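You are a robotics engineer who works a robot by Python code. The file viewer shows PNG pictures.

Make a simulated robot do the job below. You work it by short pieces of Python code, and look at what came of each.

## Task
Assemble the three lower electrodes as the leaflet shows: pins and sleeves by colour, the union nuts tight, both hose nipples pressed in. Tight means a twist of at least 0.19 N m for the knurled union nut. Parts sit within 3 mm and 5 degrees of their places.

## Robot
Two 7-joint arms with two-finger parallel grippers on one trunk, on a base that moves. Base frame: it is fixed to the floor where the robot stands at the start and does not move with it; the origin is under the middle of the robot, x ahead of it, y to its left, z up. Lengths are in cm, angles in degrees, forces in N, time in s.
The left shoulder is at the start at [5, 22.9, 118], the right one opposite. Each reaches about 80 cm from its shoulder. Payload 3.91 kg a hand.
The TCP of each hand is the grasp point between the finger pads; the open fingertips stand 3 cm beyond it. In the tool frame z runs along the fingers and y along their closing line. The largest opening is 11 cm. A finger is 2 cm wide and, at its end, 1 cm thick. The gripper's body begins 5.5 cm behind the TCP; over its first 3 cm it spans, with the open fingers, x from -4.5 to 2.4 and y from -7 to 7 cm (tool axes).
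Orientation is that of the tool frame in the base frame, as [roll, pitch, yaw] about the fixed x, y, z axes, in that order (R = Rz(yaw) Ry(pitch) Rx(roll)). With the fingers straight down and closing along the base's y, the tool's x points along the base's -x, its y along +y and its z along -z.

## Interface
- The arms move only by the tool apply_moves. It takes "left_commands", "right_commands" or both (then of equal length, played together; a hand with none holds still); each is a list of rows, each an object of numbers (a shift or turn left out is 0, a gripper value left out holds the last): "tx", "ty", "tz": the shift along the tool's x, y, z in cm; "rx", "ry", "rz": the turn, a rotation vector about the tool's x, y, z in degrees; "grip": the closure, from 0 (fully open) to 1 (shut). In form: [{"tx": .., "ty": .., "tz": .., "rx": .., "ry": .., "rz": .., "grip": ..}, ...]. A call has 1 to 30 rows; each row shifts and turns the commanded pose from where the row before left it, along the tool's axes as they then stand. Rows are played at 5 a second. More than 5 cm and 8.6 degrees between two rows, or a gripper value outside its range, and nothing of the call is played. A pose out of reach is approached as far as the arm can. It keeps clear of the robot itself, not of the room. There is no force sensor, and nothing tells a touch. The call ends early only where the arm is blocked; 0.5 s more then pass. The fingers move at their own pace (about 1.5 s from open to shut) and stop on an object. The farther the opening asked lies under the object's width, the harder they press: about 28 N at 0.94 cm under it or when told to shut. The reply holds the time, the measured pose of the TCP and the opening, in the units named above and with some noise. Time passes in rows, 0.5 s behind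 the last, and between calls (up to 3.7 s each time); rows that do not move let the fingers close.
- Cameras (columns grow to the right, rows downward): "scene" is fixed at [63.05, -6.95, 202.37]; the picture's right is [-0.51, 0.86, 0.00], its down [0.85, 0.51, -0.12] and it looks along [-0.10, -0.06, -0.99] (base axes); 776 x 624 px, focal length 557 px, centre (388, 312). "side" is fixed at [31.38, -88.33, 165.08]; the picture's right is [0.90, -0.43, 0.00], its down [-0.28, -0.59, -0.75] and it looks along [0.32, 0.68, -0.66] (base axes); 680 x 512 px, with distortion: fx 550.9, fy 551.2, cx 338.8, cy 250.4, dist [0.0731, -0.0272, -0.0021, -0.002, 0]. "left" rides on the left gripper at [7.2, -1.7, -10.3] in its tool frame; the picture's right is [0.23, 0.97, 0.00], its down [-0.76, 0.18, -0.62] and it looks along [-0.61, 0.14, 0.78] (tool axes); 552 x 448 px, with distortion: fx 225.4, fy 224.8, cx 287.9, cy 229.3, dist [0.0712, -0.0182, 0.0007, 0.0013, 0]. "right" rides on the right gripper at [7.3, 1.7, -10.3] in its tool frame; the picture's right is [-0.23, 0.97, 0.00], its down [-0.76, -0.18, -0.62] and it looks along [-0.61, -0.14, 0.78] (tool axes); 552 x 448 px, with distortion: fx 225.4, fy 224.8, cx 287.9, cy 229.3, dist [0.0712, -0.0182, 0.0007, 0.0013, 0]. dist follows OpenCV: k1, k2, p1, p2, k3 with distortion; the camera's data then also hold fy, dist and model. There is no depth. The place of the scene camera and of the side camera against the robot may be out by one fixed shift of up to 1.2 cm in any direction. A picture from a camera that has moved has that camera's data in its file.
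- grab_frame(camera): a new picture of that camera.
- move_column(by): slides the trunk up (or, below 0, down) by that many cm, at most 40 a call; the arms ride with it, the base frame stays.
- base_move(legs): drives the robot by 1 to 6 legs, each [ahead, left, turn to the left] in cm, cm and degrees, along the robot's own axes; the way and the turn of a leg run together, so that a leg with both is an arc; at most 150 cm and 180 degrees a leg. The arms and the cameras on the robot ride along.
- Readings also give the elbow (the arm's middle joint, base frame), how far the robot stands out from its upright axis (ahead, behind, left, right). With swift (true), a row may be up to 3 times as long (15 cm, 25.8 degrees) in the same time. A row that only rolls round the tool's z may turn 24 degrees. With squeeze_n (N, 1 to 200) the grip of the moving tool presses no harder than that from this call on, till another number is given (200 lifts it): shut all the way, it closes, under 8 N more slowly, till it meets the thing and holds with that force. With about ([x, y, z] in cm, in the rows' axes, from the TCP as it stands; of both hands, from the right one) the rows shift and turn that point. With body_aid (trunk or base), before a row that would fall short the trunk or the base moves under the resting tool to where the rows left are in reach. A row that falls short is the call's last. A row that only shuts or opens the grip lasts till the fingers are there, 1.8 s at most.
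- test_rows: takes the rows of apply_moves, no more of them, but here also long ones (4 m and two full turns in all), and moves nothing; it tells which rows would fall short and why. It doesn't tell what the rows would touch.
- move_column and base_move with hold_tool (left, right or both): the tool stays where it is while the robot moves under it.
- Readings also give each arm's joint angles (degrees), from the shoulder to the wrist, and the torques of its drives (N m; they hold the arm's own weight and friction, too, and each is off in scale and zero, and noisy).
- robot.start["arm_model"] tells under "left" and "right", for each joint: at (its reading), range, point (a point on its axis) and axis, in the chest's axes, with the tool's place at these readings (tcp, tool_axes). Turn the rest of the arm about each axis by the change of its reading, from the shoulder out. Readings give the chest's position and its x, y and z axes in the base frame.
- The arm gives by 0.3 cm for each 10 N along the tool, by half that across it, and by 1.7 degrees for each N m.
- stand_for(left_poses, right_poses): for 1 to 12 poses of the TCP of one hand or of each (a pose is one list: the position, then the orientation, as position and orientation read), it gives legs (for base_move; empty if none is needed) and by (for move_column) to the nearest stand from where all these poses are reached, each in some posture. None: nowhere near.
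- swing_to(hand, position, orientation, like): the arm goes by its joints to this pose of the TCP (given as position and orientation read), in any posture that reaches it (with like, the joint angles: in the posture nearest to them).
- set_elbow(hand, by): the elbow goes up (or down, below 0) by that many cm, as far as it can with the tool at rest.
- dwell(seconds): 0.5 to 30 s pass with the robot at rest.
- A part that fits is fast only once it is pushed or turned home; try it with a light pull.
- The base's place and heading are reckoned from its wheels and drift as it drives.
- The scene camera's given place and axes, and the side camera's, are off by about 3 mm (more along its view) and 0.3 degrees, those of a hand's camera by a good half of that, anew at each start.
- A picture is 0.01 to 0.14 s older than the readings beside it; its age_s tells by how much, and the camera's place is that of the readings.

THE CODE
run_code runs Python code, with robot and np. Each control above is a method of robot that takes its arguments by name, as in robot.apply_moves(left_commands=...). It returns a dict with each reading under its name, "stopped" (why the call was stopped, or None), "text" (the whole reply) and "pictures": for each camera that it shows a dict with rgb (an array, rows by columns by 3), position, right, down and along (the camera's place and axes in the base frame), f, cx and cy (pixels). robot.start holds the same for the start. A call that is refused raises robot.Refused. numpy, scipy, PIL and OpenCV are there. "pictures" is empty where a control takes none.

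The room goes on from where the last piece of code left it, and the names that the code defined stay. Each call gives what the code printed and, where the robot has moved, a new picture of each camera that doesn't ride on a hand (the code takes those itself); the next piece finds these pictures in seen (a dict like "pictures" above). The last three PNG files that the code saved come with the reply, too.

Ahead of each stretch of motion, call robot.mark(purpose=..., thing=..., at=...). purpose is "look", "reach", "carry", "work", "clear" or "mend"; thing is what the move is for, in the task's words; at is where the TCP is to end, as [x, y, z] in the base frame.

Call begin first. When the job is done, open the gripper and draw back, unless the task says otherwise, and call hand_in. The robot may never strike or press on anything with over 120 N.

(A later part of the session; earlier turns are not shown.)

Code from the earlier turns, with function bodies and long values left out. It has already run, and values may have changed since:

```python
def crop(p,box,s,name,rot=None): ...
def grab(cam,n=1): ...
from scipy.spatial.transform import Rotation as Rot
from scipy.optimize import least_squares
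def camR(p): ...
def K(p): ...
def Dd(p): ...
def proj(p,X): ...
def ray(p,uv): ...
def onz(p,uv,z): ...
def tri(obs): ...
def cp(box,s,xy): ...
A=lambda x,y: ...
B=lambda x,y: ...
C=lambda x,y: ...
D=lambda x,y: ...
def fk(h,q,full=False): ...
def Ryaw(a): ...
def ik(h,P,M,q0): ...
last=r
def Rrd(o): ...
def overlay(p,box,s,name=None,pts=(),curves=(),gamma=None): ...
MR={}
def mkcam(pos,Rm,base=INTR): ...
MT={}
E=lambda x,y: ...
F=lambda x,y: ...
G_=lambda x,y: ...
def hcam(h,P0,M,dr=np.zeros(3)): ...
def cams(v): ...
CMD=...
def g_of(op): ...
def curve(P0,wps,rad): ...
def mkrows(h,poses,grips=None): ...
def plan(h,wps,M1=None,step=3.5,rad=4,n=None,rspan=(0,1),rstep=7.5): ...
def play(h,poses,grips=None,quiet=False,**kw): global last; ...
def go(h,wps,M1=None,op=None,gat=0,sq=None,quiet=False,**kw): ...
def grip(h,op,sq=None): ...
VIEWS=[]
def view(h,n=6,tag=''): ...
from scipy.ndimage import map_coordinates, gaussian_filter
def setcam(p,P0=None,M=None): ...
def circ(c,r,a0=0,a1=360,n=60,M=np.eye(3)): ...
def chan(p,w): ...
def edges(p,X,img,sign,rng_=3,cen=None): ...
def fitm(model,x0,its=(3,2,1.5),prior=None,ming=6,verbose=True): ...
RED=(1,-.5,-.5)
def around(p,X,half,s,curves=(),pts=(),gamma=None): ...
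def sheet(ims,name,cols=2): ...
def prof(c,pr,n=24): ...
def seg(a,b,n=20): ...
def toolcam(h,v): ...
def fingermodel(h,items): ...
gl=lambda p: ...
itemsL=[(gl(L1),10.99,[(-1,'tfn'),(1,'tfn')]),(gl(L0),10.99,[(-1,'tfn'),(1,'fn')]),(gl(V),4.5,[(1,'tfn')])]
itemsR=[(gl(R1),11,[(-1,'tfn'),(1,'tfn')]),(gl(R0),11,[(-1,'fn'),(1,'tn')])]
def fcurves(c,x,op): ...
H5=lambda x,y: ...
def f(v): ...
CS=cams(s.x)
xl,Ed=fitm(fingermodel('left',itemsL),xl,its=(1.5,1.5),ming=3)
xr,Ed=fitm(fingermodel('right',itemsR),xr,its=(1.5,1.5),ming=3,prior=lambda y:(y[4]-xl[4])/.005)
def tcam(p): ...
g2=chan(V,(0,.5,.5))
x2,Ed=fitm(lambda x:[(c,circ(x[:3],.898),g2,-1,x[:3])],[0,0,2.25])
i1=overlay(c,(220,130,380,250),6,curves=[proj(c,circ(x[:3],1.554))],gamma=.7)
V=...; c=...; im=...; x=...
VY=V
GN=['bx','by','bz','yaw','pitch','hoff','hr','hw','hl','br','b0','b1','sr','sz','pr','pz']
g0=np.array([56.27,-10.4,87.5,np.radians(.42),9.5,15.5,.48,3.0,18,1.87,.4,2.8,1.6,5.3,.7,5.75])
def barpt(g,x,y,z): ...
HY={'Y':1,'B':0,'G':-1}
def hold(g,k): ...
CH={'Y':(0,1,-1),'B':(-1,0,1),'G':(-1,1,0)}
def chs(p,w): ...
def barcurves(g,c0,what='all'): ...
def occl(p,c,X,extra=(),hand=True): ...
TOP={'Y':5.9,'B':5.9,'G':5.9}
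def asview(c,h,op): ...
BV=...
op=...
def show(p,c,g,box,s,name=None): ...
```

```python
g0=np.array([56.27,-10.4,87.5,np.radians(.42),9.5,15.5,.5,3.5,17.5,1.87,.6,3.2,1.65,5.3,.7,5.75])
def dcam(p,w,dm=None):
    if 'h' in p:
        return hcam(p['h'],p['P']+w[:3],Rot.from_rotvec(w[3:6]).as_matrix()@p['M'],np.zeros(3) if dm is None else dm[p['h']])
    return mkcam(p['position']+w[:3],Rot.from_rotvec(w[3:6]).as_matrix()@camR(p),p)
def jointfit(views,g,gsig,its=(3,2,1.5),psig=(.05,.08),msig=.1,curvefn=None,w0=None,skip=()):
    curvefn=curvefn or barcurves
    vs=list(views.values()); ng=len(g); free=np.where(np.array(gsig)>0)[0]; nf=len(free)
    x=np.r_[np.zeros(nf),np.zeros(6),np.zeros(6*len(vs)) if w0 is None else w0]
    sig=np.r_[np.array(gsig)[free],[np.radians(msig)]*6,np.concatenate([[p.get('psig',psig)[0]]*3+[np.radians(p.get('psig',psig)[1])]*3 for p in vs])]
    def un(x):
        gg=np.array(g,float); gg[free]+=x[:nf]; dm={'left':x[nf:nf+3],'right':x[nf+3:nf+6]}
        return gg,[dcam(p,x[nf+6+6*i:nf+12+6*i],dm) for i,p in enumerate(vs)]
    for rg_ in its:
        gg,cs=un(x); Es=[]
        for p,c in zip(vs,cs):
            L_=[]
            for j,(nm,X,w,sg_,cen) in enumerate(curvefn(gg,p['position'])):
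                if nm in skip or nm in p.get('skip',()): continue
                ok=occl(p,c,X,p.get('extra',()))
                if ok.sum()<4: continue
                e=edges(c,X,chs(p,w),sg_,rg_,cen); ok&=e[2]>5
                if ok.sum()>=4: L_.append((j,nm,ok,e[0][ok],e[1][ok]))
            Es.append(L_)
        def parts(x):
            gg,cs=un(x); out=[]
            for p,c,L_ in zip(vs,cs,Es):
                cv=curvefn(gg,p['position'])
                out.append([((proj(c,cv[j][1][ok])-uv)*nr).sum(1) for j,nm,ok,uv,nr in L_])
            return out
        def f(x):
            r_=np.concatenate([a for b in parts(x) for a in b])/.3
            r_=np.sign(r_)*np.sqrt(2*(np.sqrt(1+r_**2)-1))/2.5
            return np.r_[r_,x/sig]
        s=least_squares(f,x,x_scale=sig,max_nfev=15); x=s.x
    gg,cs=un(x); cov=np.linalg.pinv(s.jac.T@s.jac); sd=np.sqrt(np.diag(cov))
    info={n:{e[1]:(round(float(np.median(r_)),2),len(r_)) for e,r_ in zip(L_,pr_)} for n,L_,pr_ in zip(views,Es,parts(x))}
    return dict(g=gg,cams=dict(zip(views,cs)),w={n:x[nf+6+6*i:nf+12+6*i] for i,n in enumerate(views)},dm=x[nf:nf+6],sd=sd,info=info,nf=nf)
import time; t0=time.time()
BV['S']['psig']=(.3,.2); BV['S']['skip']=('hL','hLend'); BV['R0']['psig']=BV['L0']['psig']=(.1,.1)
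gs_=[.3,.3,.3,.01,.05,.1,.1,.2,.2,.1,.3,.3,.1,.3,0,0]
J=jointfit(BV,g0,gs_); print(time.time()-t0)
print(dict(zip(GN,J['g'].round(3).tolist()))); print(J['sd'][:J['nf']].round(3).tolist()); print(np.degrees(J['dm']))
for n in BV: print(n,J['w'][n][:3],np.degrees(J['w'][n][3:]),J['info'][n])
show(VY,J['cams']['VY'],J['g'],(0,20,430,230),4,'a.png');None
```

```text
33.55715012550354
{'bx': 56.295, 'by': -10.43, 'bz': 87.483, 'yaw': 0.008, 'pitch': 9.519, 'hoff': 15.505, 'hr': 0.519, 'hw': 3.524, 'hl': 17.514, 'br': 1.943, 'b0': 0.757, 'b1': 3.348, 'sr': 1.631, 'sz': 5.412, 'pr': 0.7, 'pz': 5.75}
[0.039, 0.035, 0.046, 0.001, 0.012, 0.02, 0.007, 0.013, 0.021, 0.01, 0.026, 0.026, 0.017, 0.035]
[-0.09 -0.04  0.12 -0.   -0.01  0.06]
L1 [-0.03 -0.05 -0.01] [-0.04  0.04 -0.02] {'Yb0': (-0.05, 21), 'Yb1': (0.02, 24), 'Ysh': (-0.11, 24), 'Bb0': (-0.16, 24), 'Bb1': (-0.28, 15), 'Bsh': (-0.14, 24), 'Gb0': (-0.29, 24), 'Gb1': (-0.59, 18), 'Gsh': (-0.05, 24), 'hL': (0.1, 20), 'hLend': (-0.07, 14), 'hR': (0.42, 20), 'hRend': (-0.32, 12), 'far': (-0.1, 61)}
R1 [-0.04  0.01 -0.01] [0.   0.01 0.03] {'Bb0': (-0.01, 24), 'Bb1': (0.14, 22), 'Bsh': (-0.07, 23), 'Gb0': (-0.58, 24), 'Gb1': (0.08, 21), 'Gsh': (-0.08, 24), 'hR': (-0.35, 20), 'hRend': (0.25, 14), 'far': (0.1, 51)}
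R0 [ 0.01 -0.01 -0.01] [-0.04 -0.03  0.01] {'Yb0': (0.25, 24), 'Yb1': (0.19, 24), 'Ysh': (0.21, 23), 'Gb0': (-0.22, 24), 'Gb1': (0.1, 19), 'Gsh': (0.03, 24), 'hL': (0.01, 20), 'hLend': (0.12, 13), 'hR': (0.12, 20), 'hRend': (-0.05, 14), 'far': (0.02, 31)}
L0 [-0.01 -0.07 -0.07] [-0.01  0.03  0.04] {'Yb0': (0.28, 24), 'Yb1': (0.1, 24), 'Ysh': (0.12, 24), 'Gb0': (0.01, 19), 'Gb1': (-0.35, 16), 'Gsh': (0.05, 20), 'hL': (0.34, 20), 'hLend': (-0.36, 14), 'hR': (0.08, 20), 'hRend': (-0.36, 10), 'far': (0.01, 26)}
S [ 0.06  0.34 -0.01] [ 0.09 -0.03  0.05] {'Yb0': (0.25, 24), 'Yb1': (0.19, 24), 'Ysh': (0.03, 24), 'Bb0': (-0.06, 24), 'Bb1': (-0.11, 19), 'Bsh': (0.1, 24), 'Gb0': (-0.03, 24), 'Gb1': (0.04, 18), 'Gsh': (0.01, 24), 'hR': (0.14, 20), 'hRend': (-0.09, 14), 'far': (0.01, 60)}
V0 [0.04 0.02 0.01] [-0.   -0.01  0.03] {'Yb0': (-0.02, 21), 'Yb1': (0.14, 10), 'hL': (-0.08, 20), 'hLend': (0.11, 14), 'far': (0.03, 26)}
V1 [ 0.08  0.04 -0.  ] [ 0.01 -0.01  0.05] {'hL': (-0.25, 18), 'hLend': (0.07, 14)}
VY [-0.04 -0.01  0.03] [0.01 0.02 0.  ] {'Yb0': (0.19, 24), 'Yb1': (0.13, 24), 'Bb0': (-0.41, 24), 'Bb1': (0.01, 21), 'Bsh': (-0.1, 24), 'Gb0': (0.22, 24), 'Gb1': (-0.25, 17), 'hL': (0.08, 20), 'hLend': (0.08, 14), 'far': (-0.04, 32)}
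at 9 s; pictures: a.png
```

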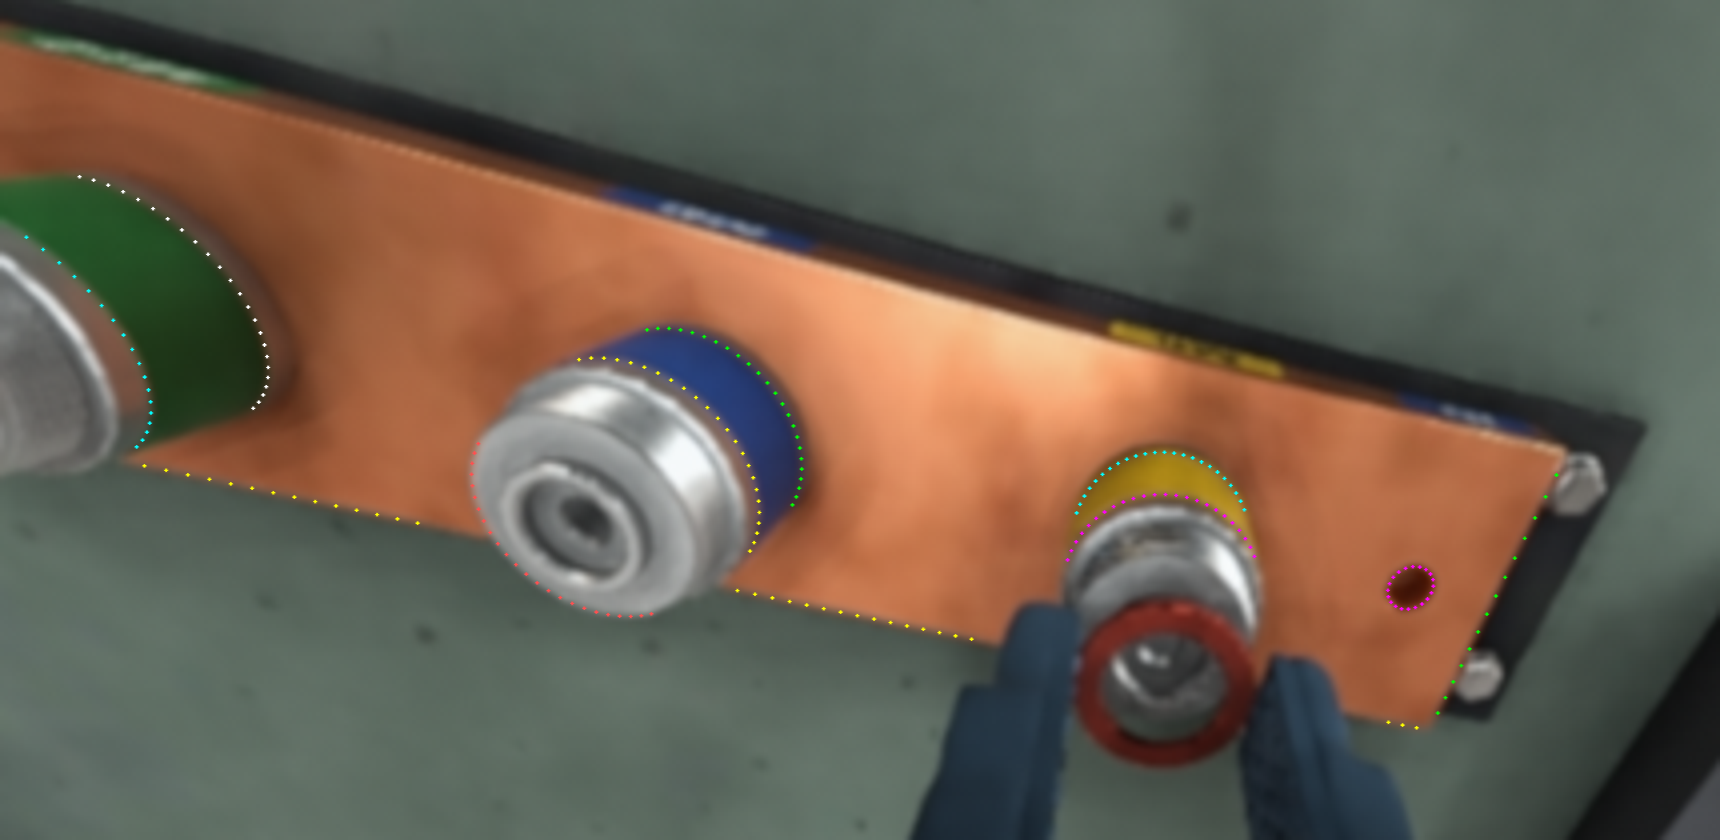

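```python
G=J['g'].copy(); g0=G.copy()
MR['left']=Rot.from_rotvec(J['dm'][:3]).as_matrix()@MR['left']; MR['right']=Rot.from_rotvec(J['dm'][3:]).as_matrix()@MR['right']
xl,Ed=fitm(fingermodel('left',itemsL),xl,its=(1.5,1.5),ming=3)
xr,Ed=fitm(fingermodel('right',itemsR),xr,its=(1.5,1.5),ming=3,prior=lambda y:(y[4]-xl[4])/.005)
MT['left']=xl[:3].copy(); MT['right']=xr[:3].copy()
for n in BV:
    c=dict(J['cams'][n]); c['rgb']=BV[n]['rgb']; CS[n]=c
def locate(p,op,extra=(),skip=(),psig=(.07,.08),its=(2.5,1.5),verbose=True):
    setcam(p); p['op']=op; p['extra']=extra
    Jp=jointfit({'v':p},G,[0]*len(G),its=its,psig=psig,msig=1e-4,skip=skip); w=Jp['w']['v']
    setcam(p,p['P']+w[:3],Rot.from_rotvec(w[3:]).as_matrix()@p['M'])
    if verbose: print('tool',p['P'].round(3).tolist(),'-cmd',(p['P']-p['cmd'][0]).round(3).tolist(),'tilt',Rot.from_matrix(p['M']@p['cmd'][1].T).as_rotvec(degrees=True),'sd',Jp['sd'][6:9].round(3).tolist(),Jp['info']['v'])
    return p
locate(VY,2.95,[(0,0,1.75,2.4,3.1)])
c=tcam(VY); im=chs(VY,RED)
def ringfit(p,z=2.78,zs=.03):
    c=tcam(p); im=chs(p,RED)
    def m(x):
        M=Rot.from_rotvec([0,x[5],0]).as_matrix()
        return [(c,circ(x[:3],x[3],-60,60,30,M),im,-1,x[:3]),(c,circ(x[:3],x[3],120,240,30,M),im,-1,x[:3]),(c,circ(x[:3],x[4],n=50,M=M),im,1,x[:3])]
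    return fitm(m,[0,0,z,1.55,1.0,0],prior=lambda y:[(y[2]-z)/zs,y[5]/.1])[0]
xr_=ringfit(VY)
print('ring world',VY['P']+VY['M']@xr_[:3],'holder',hold(G,'Y'))
b=hold(G,'B'); pr=[(.38,5.35),(.7,5.35),(.72,5.8),(.93,5.8),(.95,5.41),(1.63,5.41)]
cv=[circ(b+[0,0,z],r,n=30) for r,z in pr]; b2=hold(G,'G'); cv2_=[circ(b2+[0,0,z],r,n=30) for r,z in pr]
sheet([around(VY,b+[0,0,5.4],34,10),around(VY,b+[0,0,5.4],34,10,cv),around(CS['R1'],b2+[0,0,5.4],20,17),around(CS['R1'],b2+[0,0,5.4],20,17,cv2_)],'a.png')
```

```text
fit [7.155, -1.761, -10.33, 0.975, 0.108] sd [0.012, 0.002, 0.023, 0.003, 0.008] rms px 0.21 used [12, 12, 20, 12, 12, 20, 12, 12, 17, 7, 20, 8, 12, 20]
fit [7.361, 1.85, -10.421, 0.98, 0.108] sd [0.007, 0.003, 0.019, 0.004, 0.005] rms px 0.25 used [12, 12, 20, 12, 11, 20, 11, 20, 12, 19]
tool [56.168, -0.908, 97.466] -cmd [-0.132, -0.008, 0.066] tilt [0.08 0.02 0.14] sd [0.014, 0.013, 0.015] {'Yb0': (0.18, 24), 'Yb1': (0.13, 24), 'Bb0': (-0.4, 24), 'Bb1': (0.0, 21), 'Bsh': (-0.11, 24), 'Gb0': (0.22, 24), 'Gb1': (-0.25, 16), 'hL': (0.08, 20), 'hLend': (0.07, 14), 'far': (-0.04, 32)}
fit [0.023, 0.004, 2.78, 1.514, 1.013, -0.032] sd [0.017, 0.006, 0.03, 0.009, 0.005, 0.013] rms px 0.25 used [28, 30, 50]
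ring world [56.14 -0.9  94.69] holder [56.22 -0.91 87.48]
at 9 s; pictures: a.png
```

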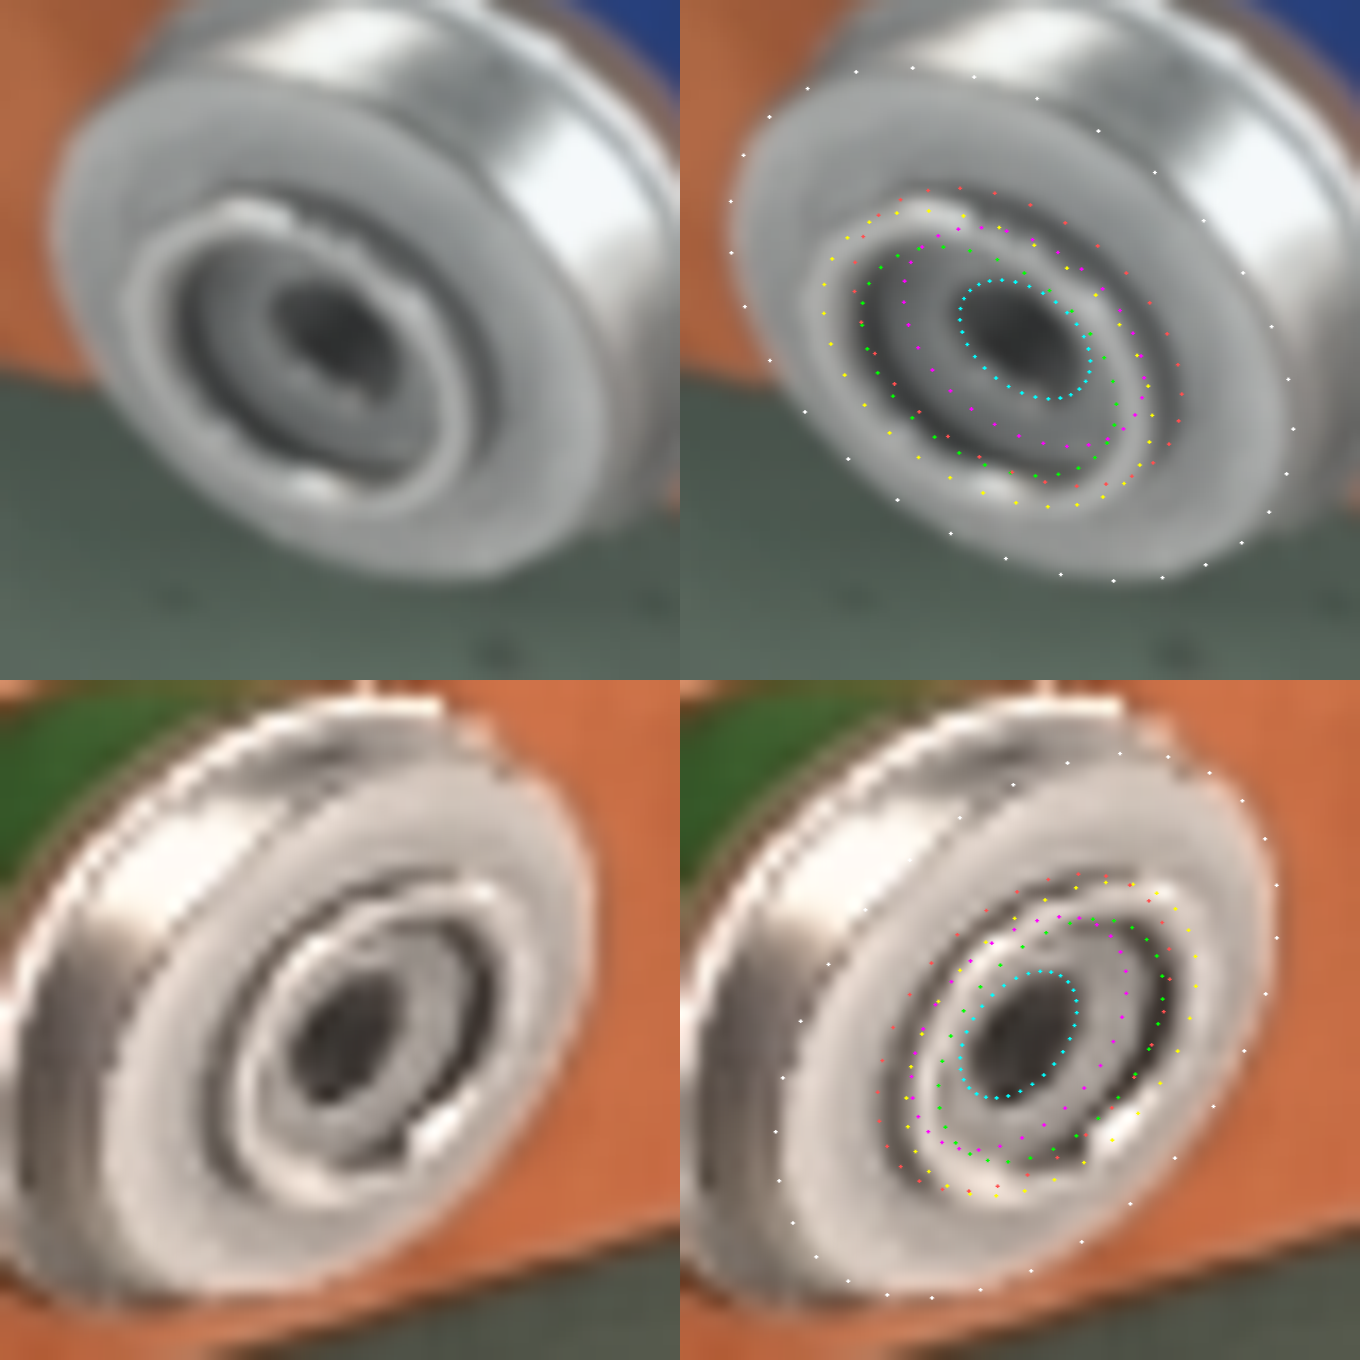

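```python
go('left',[[56.38,-0.91,96.9],[56.38,-0.91,96.0]],step=.6,rad=.3)
V=locate(view('left',6,'ring1 on Y'),2.95,[(0,0,1.75,2.4,3.1)])
xr_=ringfit(V); print('ring rel holder',V['P']+V['M']@xr_[:3]-hold(G,'Y'))
b=hold(G,'Y'); sheet([around(V,b+[0,0,5.4],40,9),around(V,b+[0,0,5.4],40,9,[circ(b+[0,0,5.8],.97,n=30),circ(b+[0,0,5.43],1.63,n=30)])],'a.png')
```

```text
t=10.3 cmd [56.38 -0.91 96.  ] err [-0.04 -0.07  0.03] rot [0.1 0.  0.1] open 2.96 tq [8.07, 1.63, 4.05, -0.32, -0.08, -0.04, -0.1] STOP=None
tool [56.313, -0.957, 96.06] -cmd [-0.067, -0.047, 0.06] tilt [ 0.04 -0.    0.09] sd [0.012, 0.012, 0.014] {'Yb0': (0.17, 24), 'Yb1': (0.16, 23), 'Bb0': (-0.25, 24), 'Bb1': (0.01, 21), 'Bsh': (-0.09, 24), 'Gb0': (0.1, 22), 'Gb1': (-0.24, 11), 'hL': (0.03, 20), 'hLend': (0.05, 13), 'far': (0.02, 31)}
fit [0.004, 0.024, 2.78, 1.516, 1.063, -0.023] sd [0.017, 0.006, 0.03, 0.009, 0.005, 0.013] rms px 0.26 used [30, 30, 50]
ring rel holder [ 0.09 -0.02  5.8 ]
at 10 s; pictures: scene, side, a.png
```

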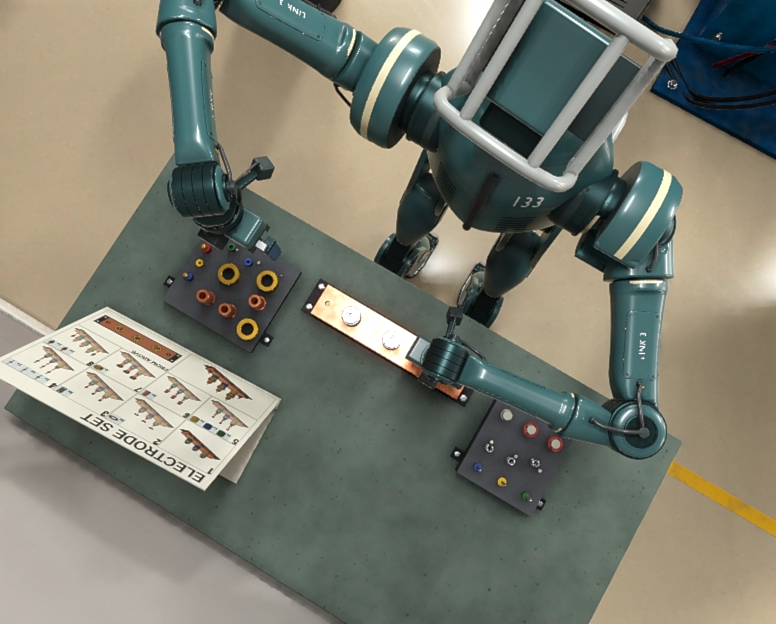

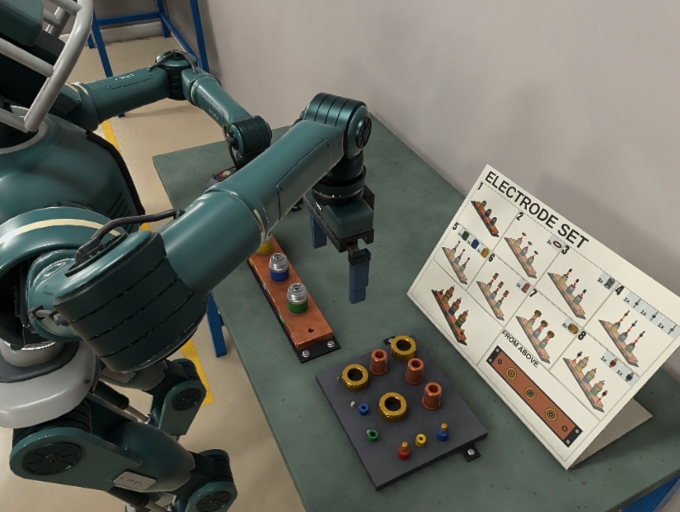

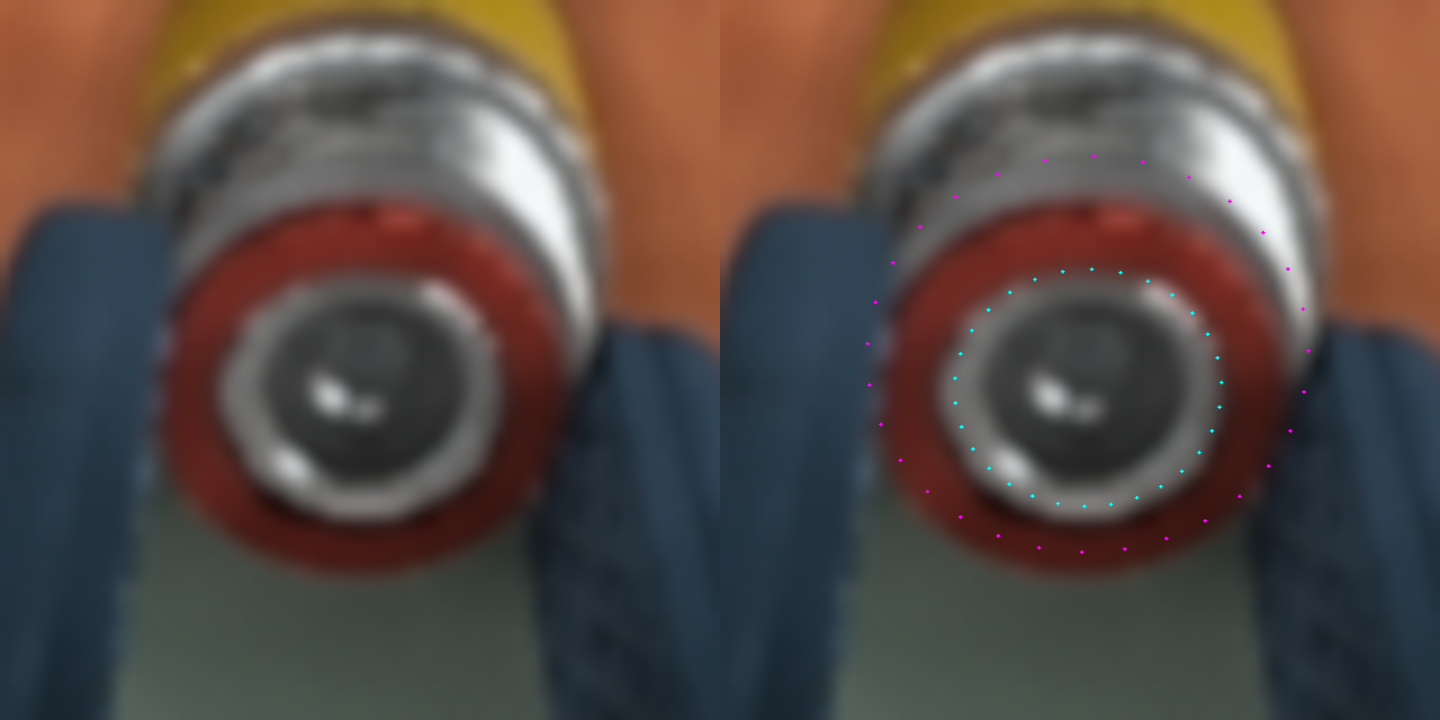

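```python
go('left',[[56.34,-0.89,95.86]],n=1)
robot.mark(purpose='clear',thing='O-ring on the yellow holder',at=[56.34,-0.89,98.5])
grip('left',3.9)
V=setcam(view('left',4,'ring1 released')); b=hold(G,'Y'); i1=around(V,b+[0,0,5.4],40,8)
robot.mark(purpose='reach',thing='second O-ring',at=[57.29,22.58,92.05])
go('left',[[56.34,-0.89,99.5],[57.29,22.58,99],[57.29,22.58,92.05]],rad=3.5)
V=setcam(view('left',6,'ring2 down'))
def ringdown(V):
    c=tcam(V); im=chs(V,RED); g2=chs(V,(0,.5,.5))
    x,Ed=fitm(lambda x:[(c,circ(x[:3],1.554),im,-1,x[:3])],[0,0,2.7]); x2,Ed=fitm(lambda x:[(c,circ(x[:3],.898),g2,-1,x[:3])],[0,0,2.25])
    return x,overlay(c,(240,140,340,220),8,curves=[proj(c,circ(x[:3],1.554)),proj(c,circ(x2[:3],.898))],gamma=.7)
x,i2=ringdown(V); sheet([i1,i2],'a.png')
```

```text
t=10.8 cmd [56.34 -0.89 95.86] err [ 0.03 -0.04  0.13] rot [ 0.  -0.1  0.1] open 2.96 tq [8.09, 2.01, 3.99, -0.02, 0.06, 0.02, -0.07] STOP=None
t=11.4 cmd [56.34 -0.89 95.86] err [ 0.02 -0.03  0.13] rot [ 0.1 -0.1  0.1] open 3.94 tq [8.42, 1.66, 4.16, -0.27, 0.05, -0.02, -0.08] STOP=None
t=14.4 cmd [57.29 22.58 92.05] err [-0.04 -0.16 -0.02] rot [ 0.  -0.1  0.1] open 3.94 tq [6.1, 3.46, 4.04, 0.23, 0.0, -0.02, -0.1] STOP=None
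fit [-0.018, 0.024, 2.842] sd [0.021, 0.007, 0.036] rms px 0.37 used [60]
fit [0.031, 0.035, 2.325] sd [0.03, 0.009, 0.052] rms px 0.26 used [56]
at 14 s; pictures: scene, side, a.png
```

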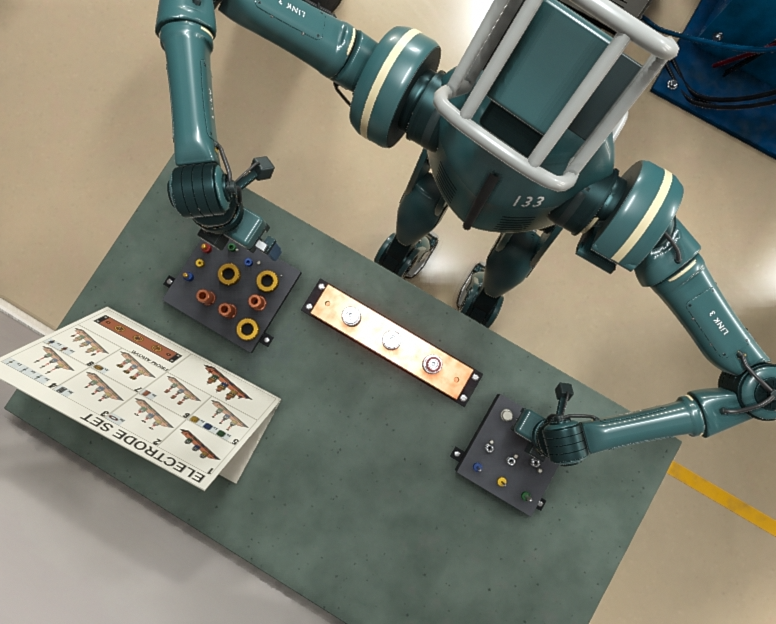

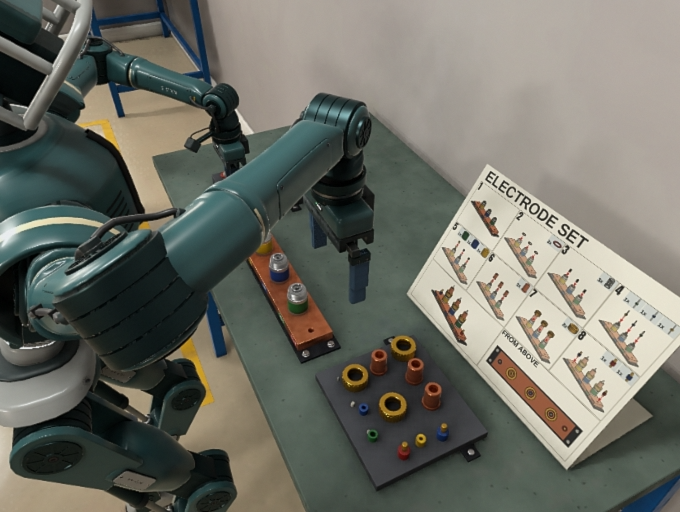

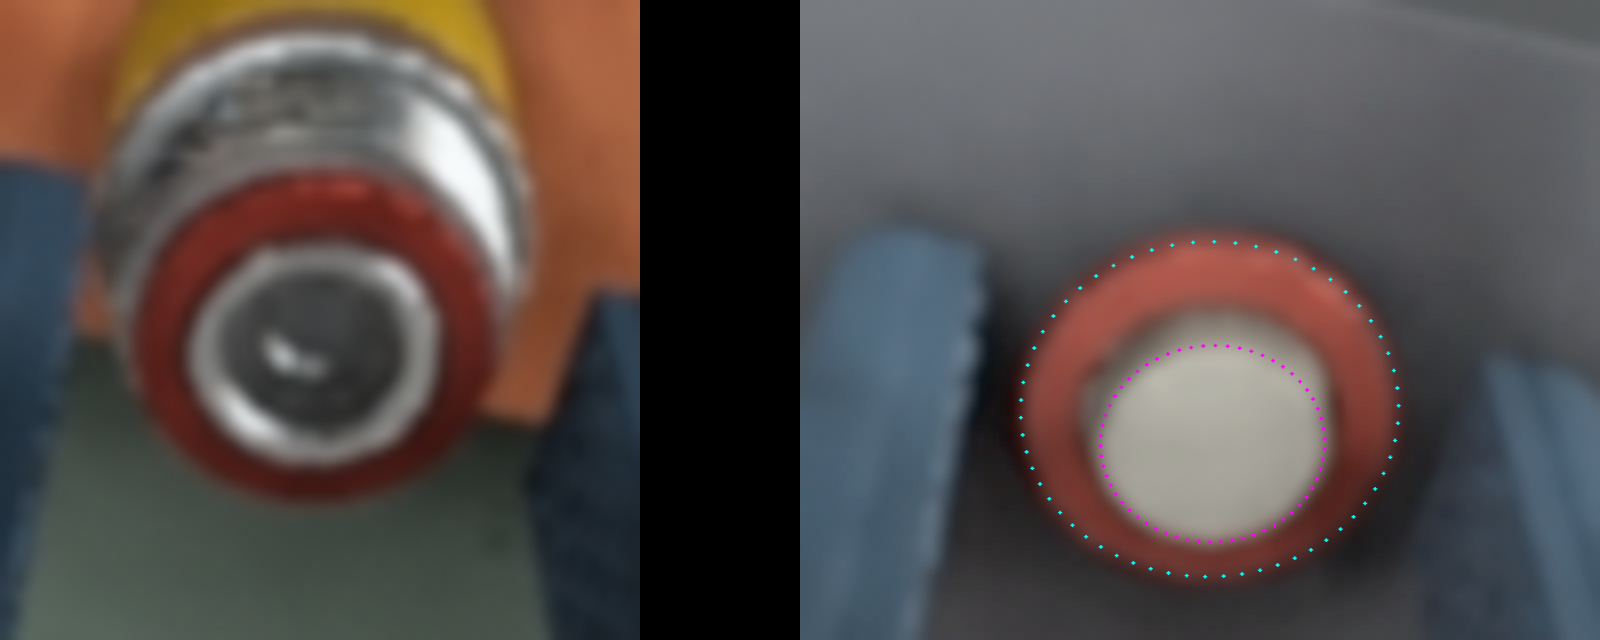

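```python
def nudge_grip(h,dp,op,sq=None):
    P,M=CMD[h]; P=P+np.array(dp); return play(h,[(P,M),(P,M)],[None,g_of(op)],**({'squeeze_n':sq} if sq else {}))
def ring_carry(k,name):
    b=hold(G,k); robot.mark(purpose='carry',thing='O-ring to the %s holder'%name,at=[b[0],b[1],95.9])
    P0=CMD['left'][0]; t=b[:2]+[.1,0.02]
    go('left',[P0+[0,0,7.5],[*t,99.5],[*t,97.0]],rad=4,step=3.6)
    V=locate(view('left',6,'ring over '+k),2.95,[(0,0,1.75,2.4,3.1)])
    x=ringfit(V); e=V['P']+V['M']@x[:3]-b; print('ring rel holder',e)
    return V,e
nudge_grip('left',[0,0.02,-.06],0,sq=10)
V,e=ring_carry('B','blue'); crop(V,(0,20,500,250),3.4,'a.png')
```

```text
t=15.8 cmd [57.29 22.6  91.99] err [-0.09 -0.04 -0.1 ] rot [ 0.  -0.1  0.1] open 2.97 tq [6.26, 3.06, 4.11, -0.06, 0.05, 0.05, -0.07] STOP=None
t=19.4 cmd [ 56.4  -10.41  97.  ] err [ 0.06 -0.12  0.06] rot [ 0.  -0.1  0.1] open 2.97 tq [8.71, 1.77, 4.38, -0.07, -0.03, -0.04, -0.06] STOP=None
tool [56.326, -10.501, 96.948] -cmd [-0.069, -0.091, -0.052] tilt [ 0.04 -0.03  0.1 ] sd [0.012, 0.013, 0.01] {'Yb0': (0.2, 24), 'Yb1': (0.06, 24), 'Ysh': (0.97, 6), 'Bb0': (-0.45, 24), 'Bb1': (-0.05, 18), 'Gb0': (-0.18, 24), 'Gb1': (-0.11, 20), 'Gsh': (-0.05, 24), 'hL': (0.17, 12), 'hLend': (-0.04, 13), 'hR': (0.25, 19), 'hRend': (-0.11, 14), 'far': (-0.17, 28)}
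fit [-0.013, 0.015, 2.78, 1.536, 1.031, -0.019] sd [0.017, 0.006, 0.03, 0.009, 0.006, 0.013] rms px 0.28 used [30, 30, 50]
ring rel holder [ 0.04 -0.05  6.68]
at 19 s; pictures: scene, side, a.png
```

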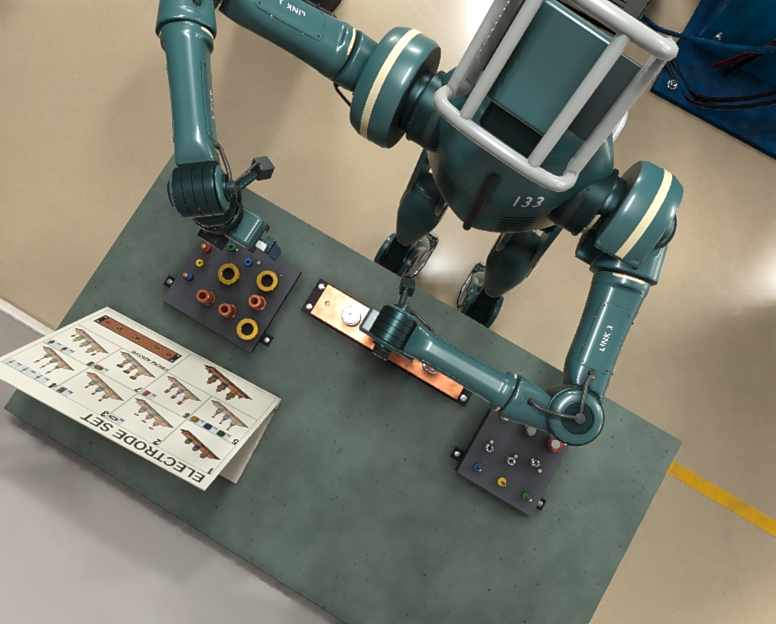

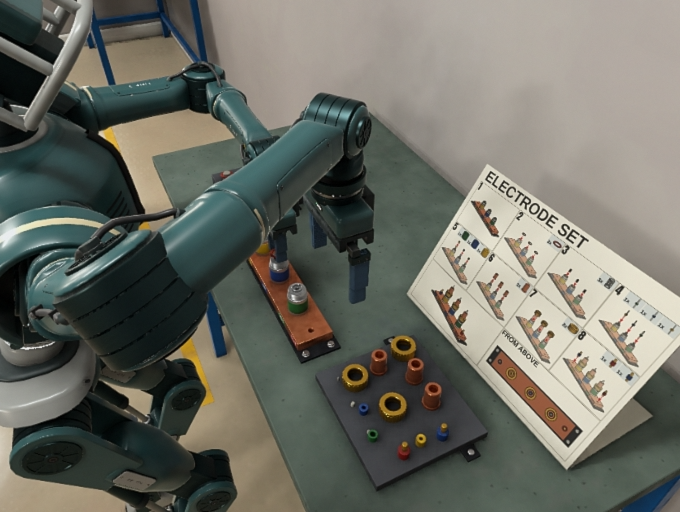

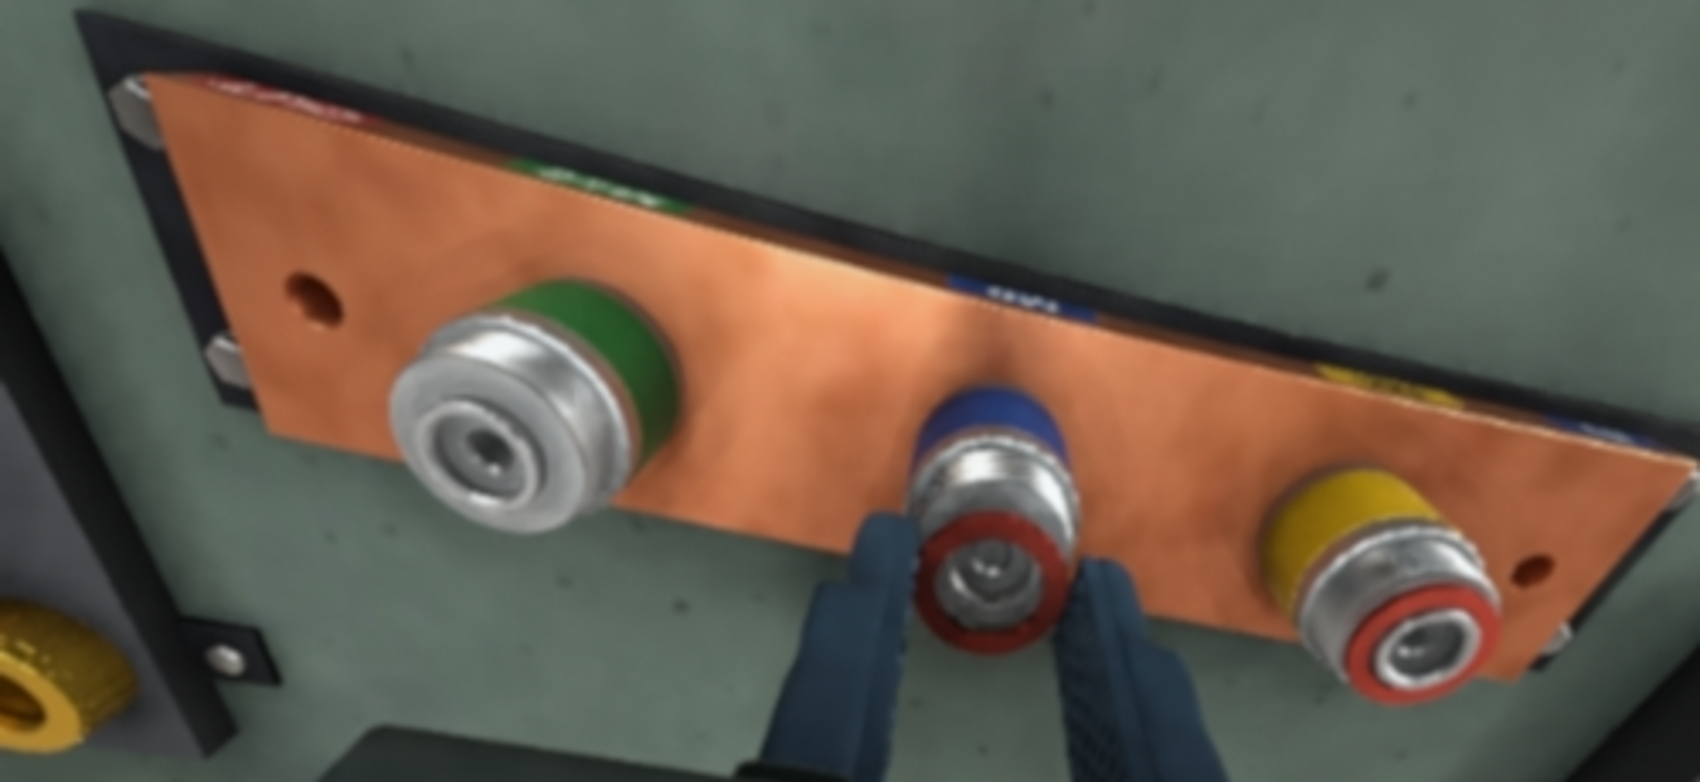

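```python
def ring_seat(k,e):
    P=CMD['left'][0]; t=P-[e[0],e[1],0]
    go('left',[t-[0,0,.3],t-[0,0,e[2]-5.64]],step=.5,rad=.2)
    V=locate(view('left',6,'ring on '+k),2.95,[(0,0,1.75,2.4,3.1)])
    x=ringfit(V); e=V['P']+V['M']@x[:3]-hold(G,k); print('ring rel holder',e)
    return V,e,around(V,hold(G,k)+[0,0,5.4],40,8)
V,e,i1=ring_seat('B',e); ims=[i1]
if np.hypot(*e[:2])<.1 and e[2]<5.85:
    robot.mark(purpose='clear',thing='O-ring on the blue holder',at=[56.3,-10.4,98.5])
    grip('left',3.9); V=setcam(view('left',4,'ring2 released')); ims.append(around(V,hold(G,'B')+[0,0,5.4],40,8))
    robot.mark(purpose='reach',thing='third O-ring',at=[57.24,28.12,92.0])
    P=CMD['left'][0]; go('left',[[P[0],P[1],100],[57.24,28.12,99.5],[57.24,28.12,92.0]],rad=3.5,step=4)
    V=setcam(view('left',6,'ring3 down')); x,i2=ringdown(V); ims.append(i2)
sheet(ims,'a.png',3)
```

```text
t=20.4 cmd [ 56.35 -10.36  95.96] err [ 0.14 -0.17 -0.06] rot [-0.1 -0.1  0.1] open 2.97 tq [8.14, 1.88, 3.86, 0.14, 0.36, 0.19, -0.09] STOP=None
tool [56.311, -10.395, 95.939] -cmd [-0.04, -0.039, -0.017] tilt [-0.03 -0.05  0.09] sd [0.011, 0.012, 0.01] {'Yb0': (0.23, 23), 'Yb1': (-0.01, 24), 'Ysh': (0.73, 9), 'Bb0': (-0.43, 24), 'Bb1': (-0.04, 19), 'Gb0': (-0.12, 24), 'Gb1': (-0.08, 21), 'Gsh': (-0.0, 24), 'hL': (0.13, 13), 'hLend': (-0.1, 11), 'hR': (0.16, 19), 'hRend': (-0.11, 14), 'far': (-0.1, 27)}
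fit [-0.033, 0.013, 2.78, 1.521, 1.066, -0.147] sd [0.017, 0.006, 0.03, 0.009, 0.006, 0.018] rms px 0.31 used [30, 30, 50]
ring rel holder [0.05 0.05 5.68]
t=21.0 cmd [ 56.35 -10.36  95.96] err [ 0.12 -0.14 -0.08] rot [-0.1 -0.1  0.1] open 3.93 tq [8.82, 0.92, 4.43, -0.45, 0.08, 0.02, -0.09] STOP=None
t=24.9 cmd [57.24 28.12 92.  ] err [-0.02  0.08 -0.03] rot [-0.1 -0.1  0.1] open 3.93 tq [5.38, 3.91, 4.08, -0.21, -0.06, -0.06, -0.1] STOP=None
fit [0.072, -0.026, 2.663] sd [0.018, 0.007, 0.032] rms px 0.32 used [60]
fit [0.069, 0.005, 2.235] sd [0.028, 0.008, 0.049] rms px 0.24 used [56]
at 25 s; pictures: scene, side
```

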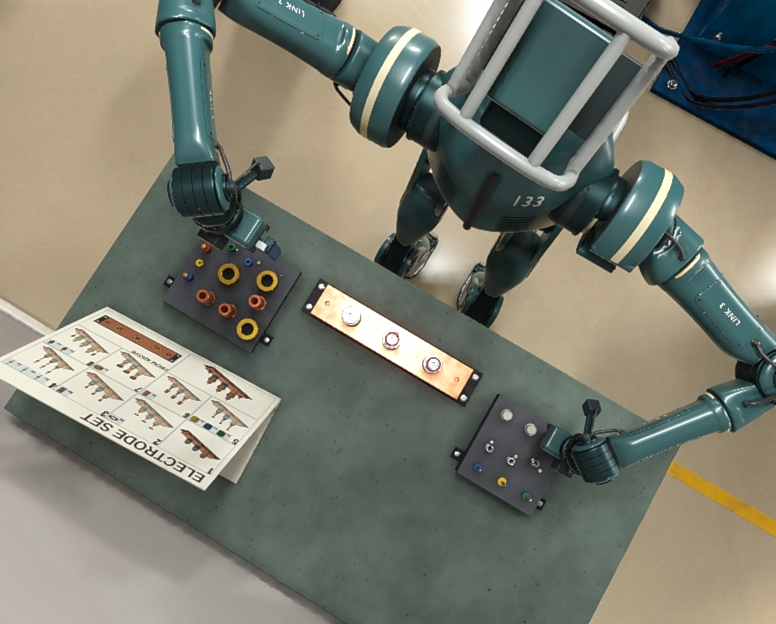

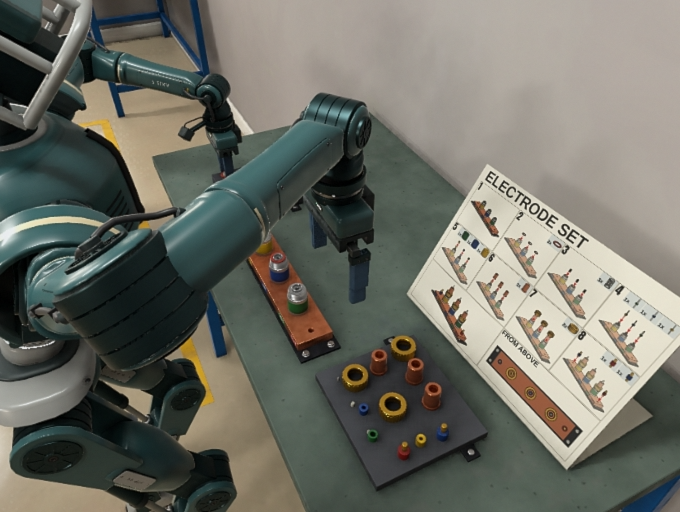

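```python
sheet(ims[:2],'b.png',2); print([i.shape for i in ims]); crop(seen['side'],(255,240,315,320),12,'c.png')
```

```text
[(640, 640, 3), (640, 640, 3), (640, 800, 3)]
at 25 s; pictures: b.png, c.png
```

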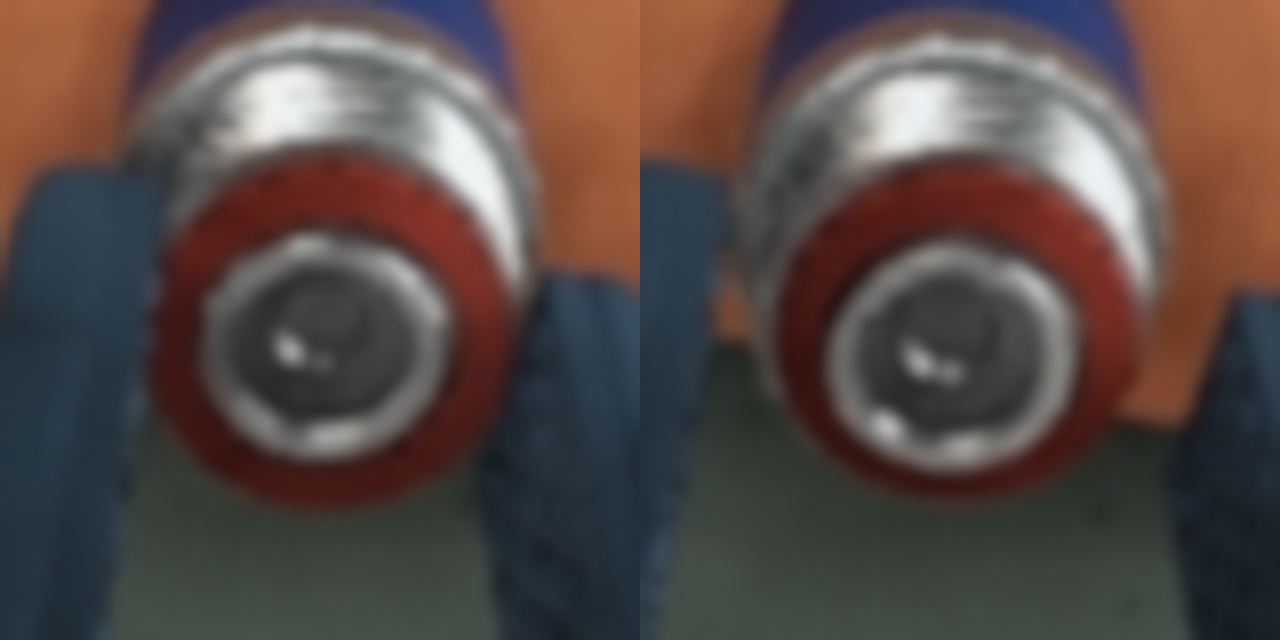

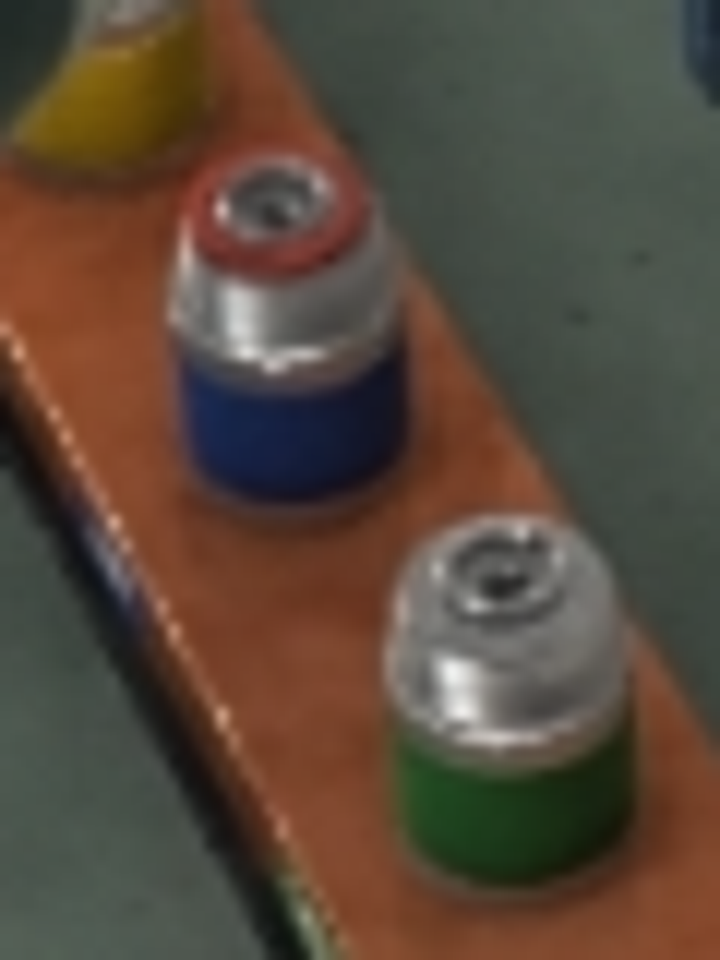

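```python
nudge_grip('left',[-.04,0,.08],0,sq=10)
V,e=ring_carry('G','green'); crop(V,(0,20,500,250),3.4,'a.png')
```

```text
t=26.3 cmd [57.2  28.12 92.08] err [-0.03 -0.1  -0.07] rot [-0.1 -0.1  0.1] open 2.98 tq [5.73, 3.68, 4.23, 0.01, 0.04, 0.04, -0.07] STOP=None
t=31.2 cmd [ 56.47 -19.93  97.  ] err [ 0.1   0.03 -0.08] rot [-0.1 -0.   0.1] open 2.92 tq [8.88, 1.0, 4.31, -0.26, -0.07, -0.04, -0.05] STOP=None
tool [56.481, -19.877, 96.921] -cmd [0.01, 0.052, -0.079] tilt [-0.09  0.01  0.11] sd [0.014, 0.014, 0.017] {'Yb0': (0.22, 24), 'Yb1': (-0.12, 24), 'Ysh': (-0.71, 6), 'Bb0': (-0.09, 24), 'Bb1': (0.04, 21), 'Bsh': (0.82, 7), 'Gb0': (-0.13, 24), 'Gb1': (-0.01, 18), 'hR': (-0.2, 20), 'hRend': (-0.07, 14), 'far': (-0.11, 31)}
fit [0.085, 0.003, 2.78, 1.542, 1.018, -0.007] sd [0.017, 0.006, 0.03, 0.009, 0.006, 0.013] rms px 0.28 used [29, 30, 50]
ring rel holder [0.02 0.07 6.66]
at 31 s; pictures: scene, side, a.png
```

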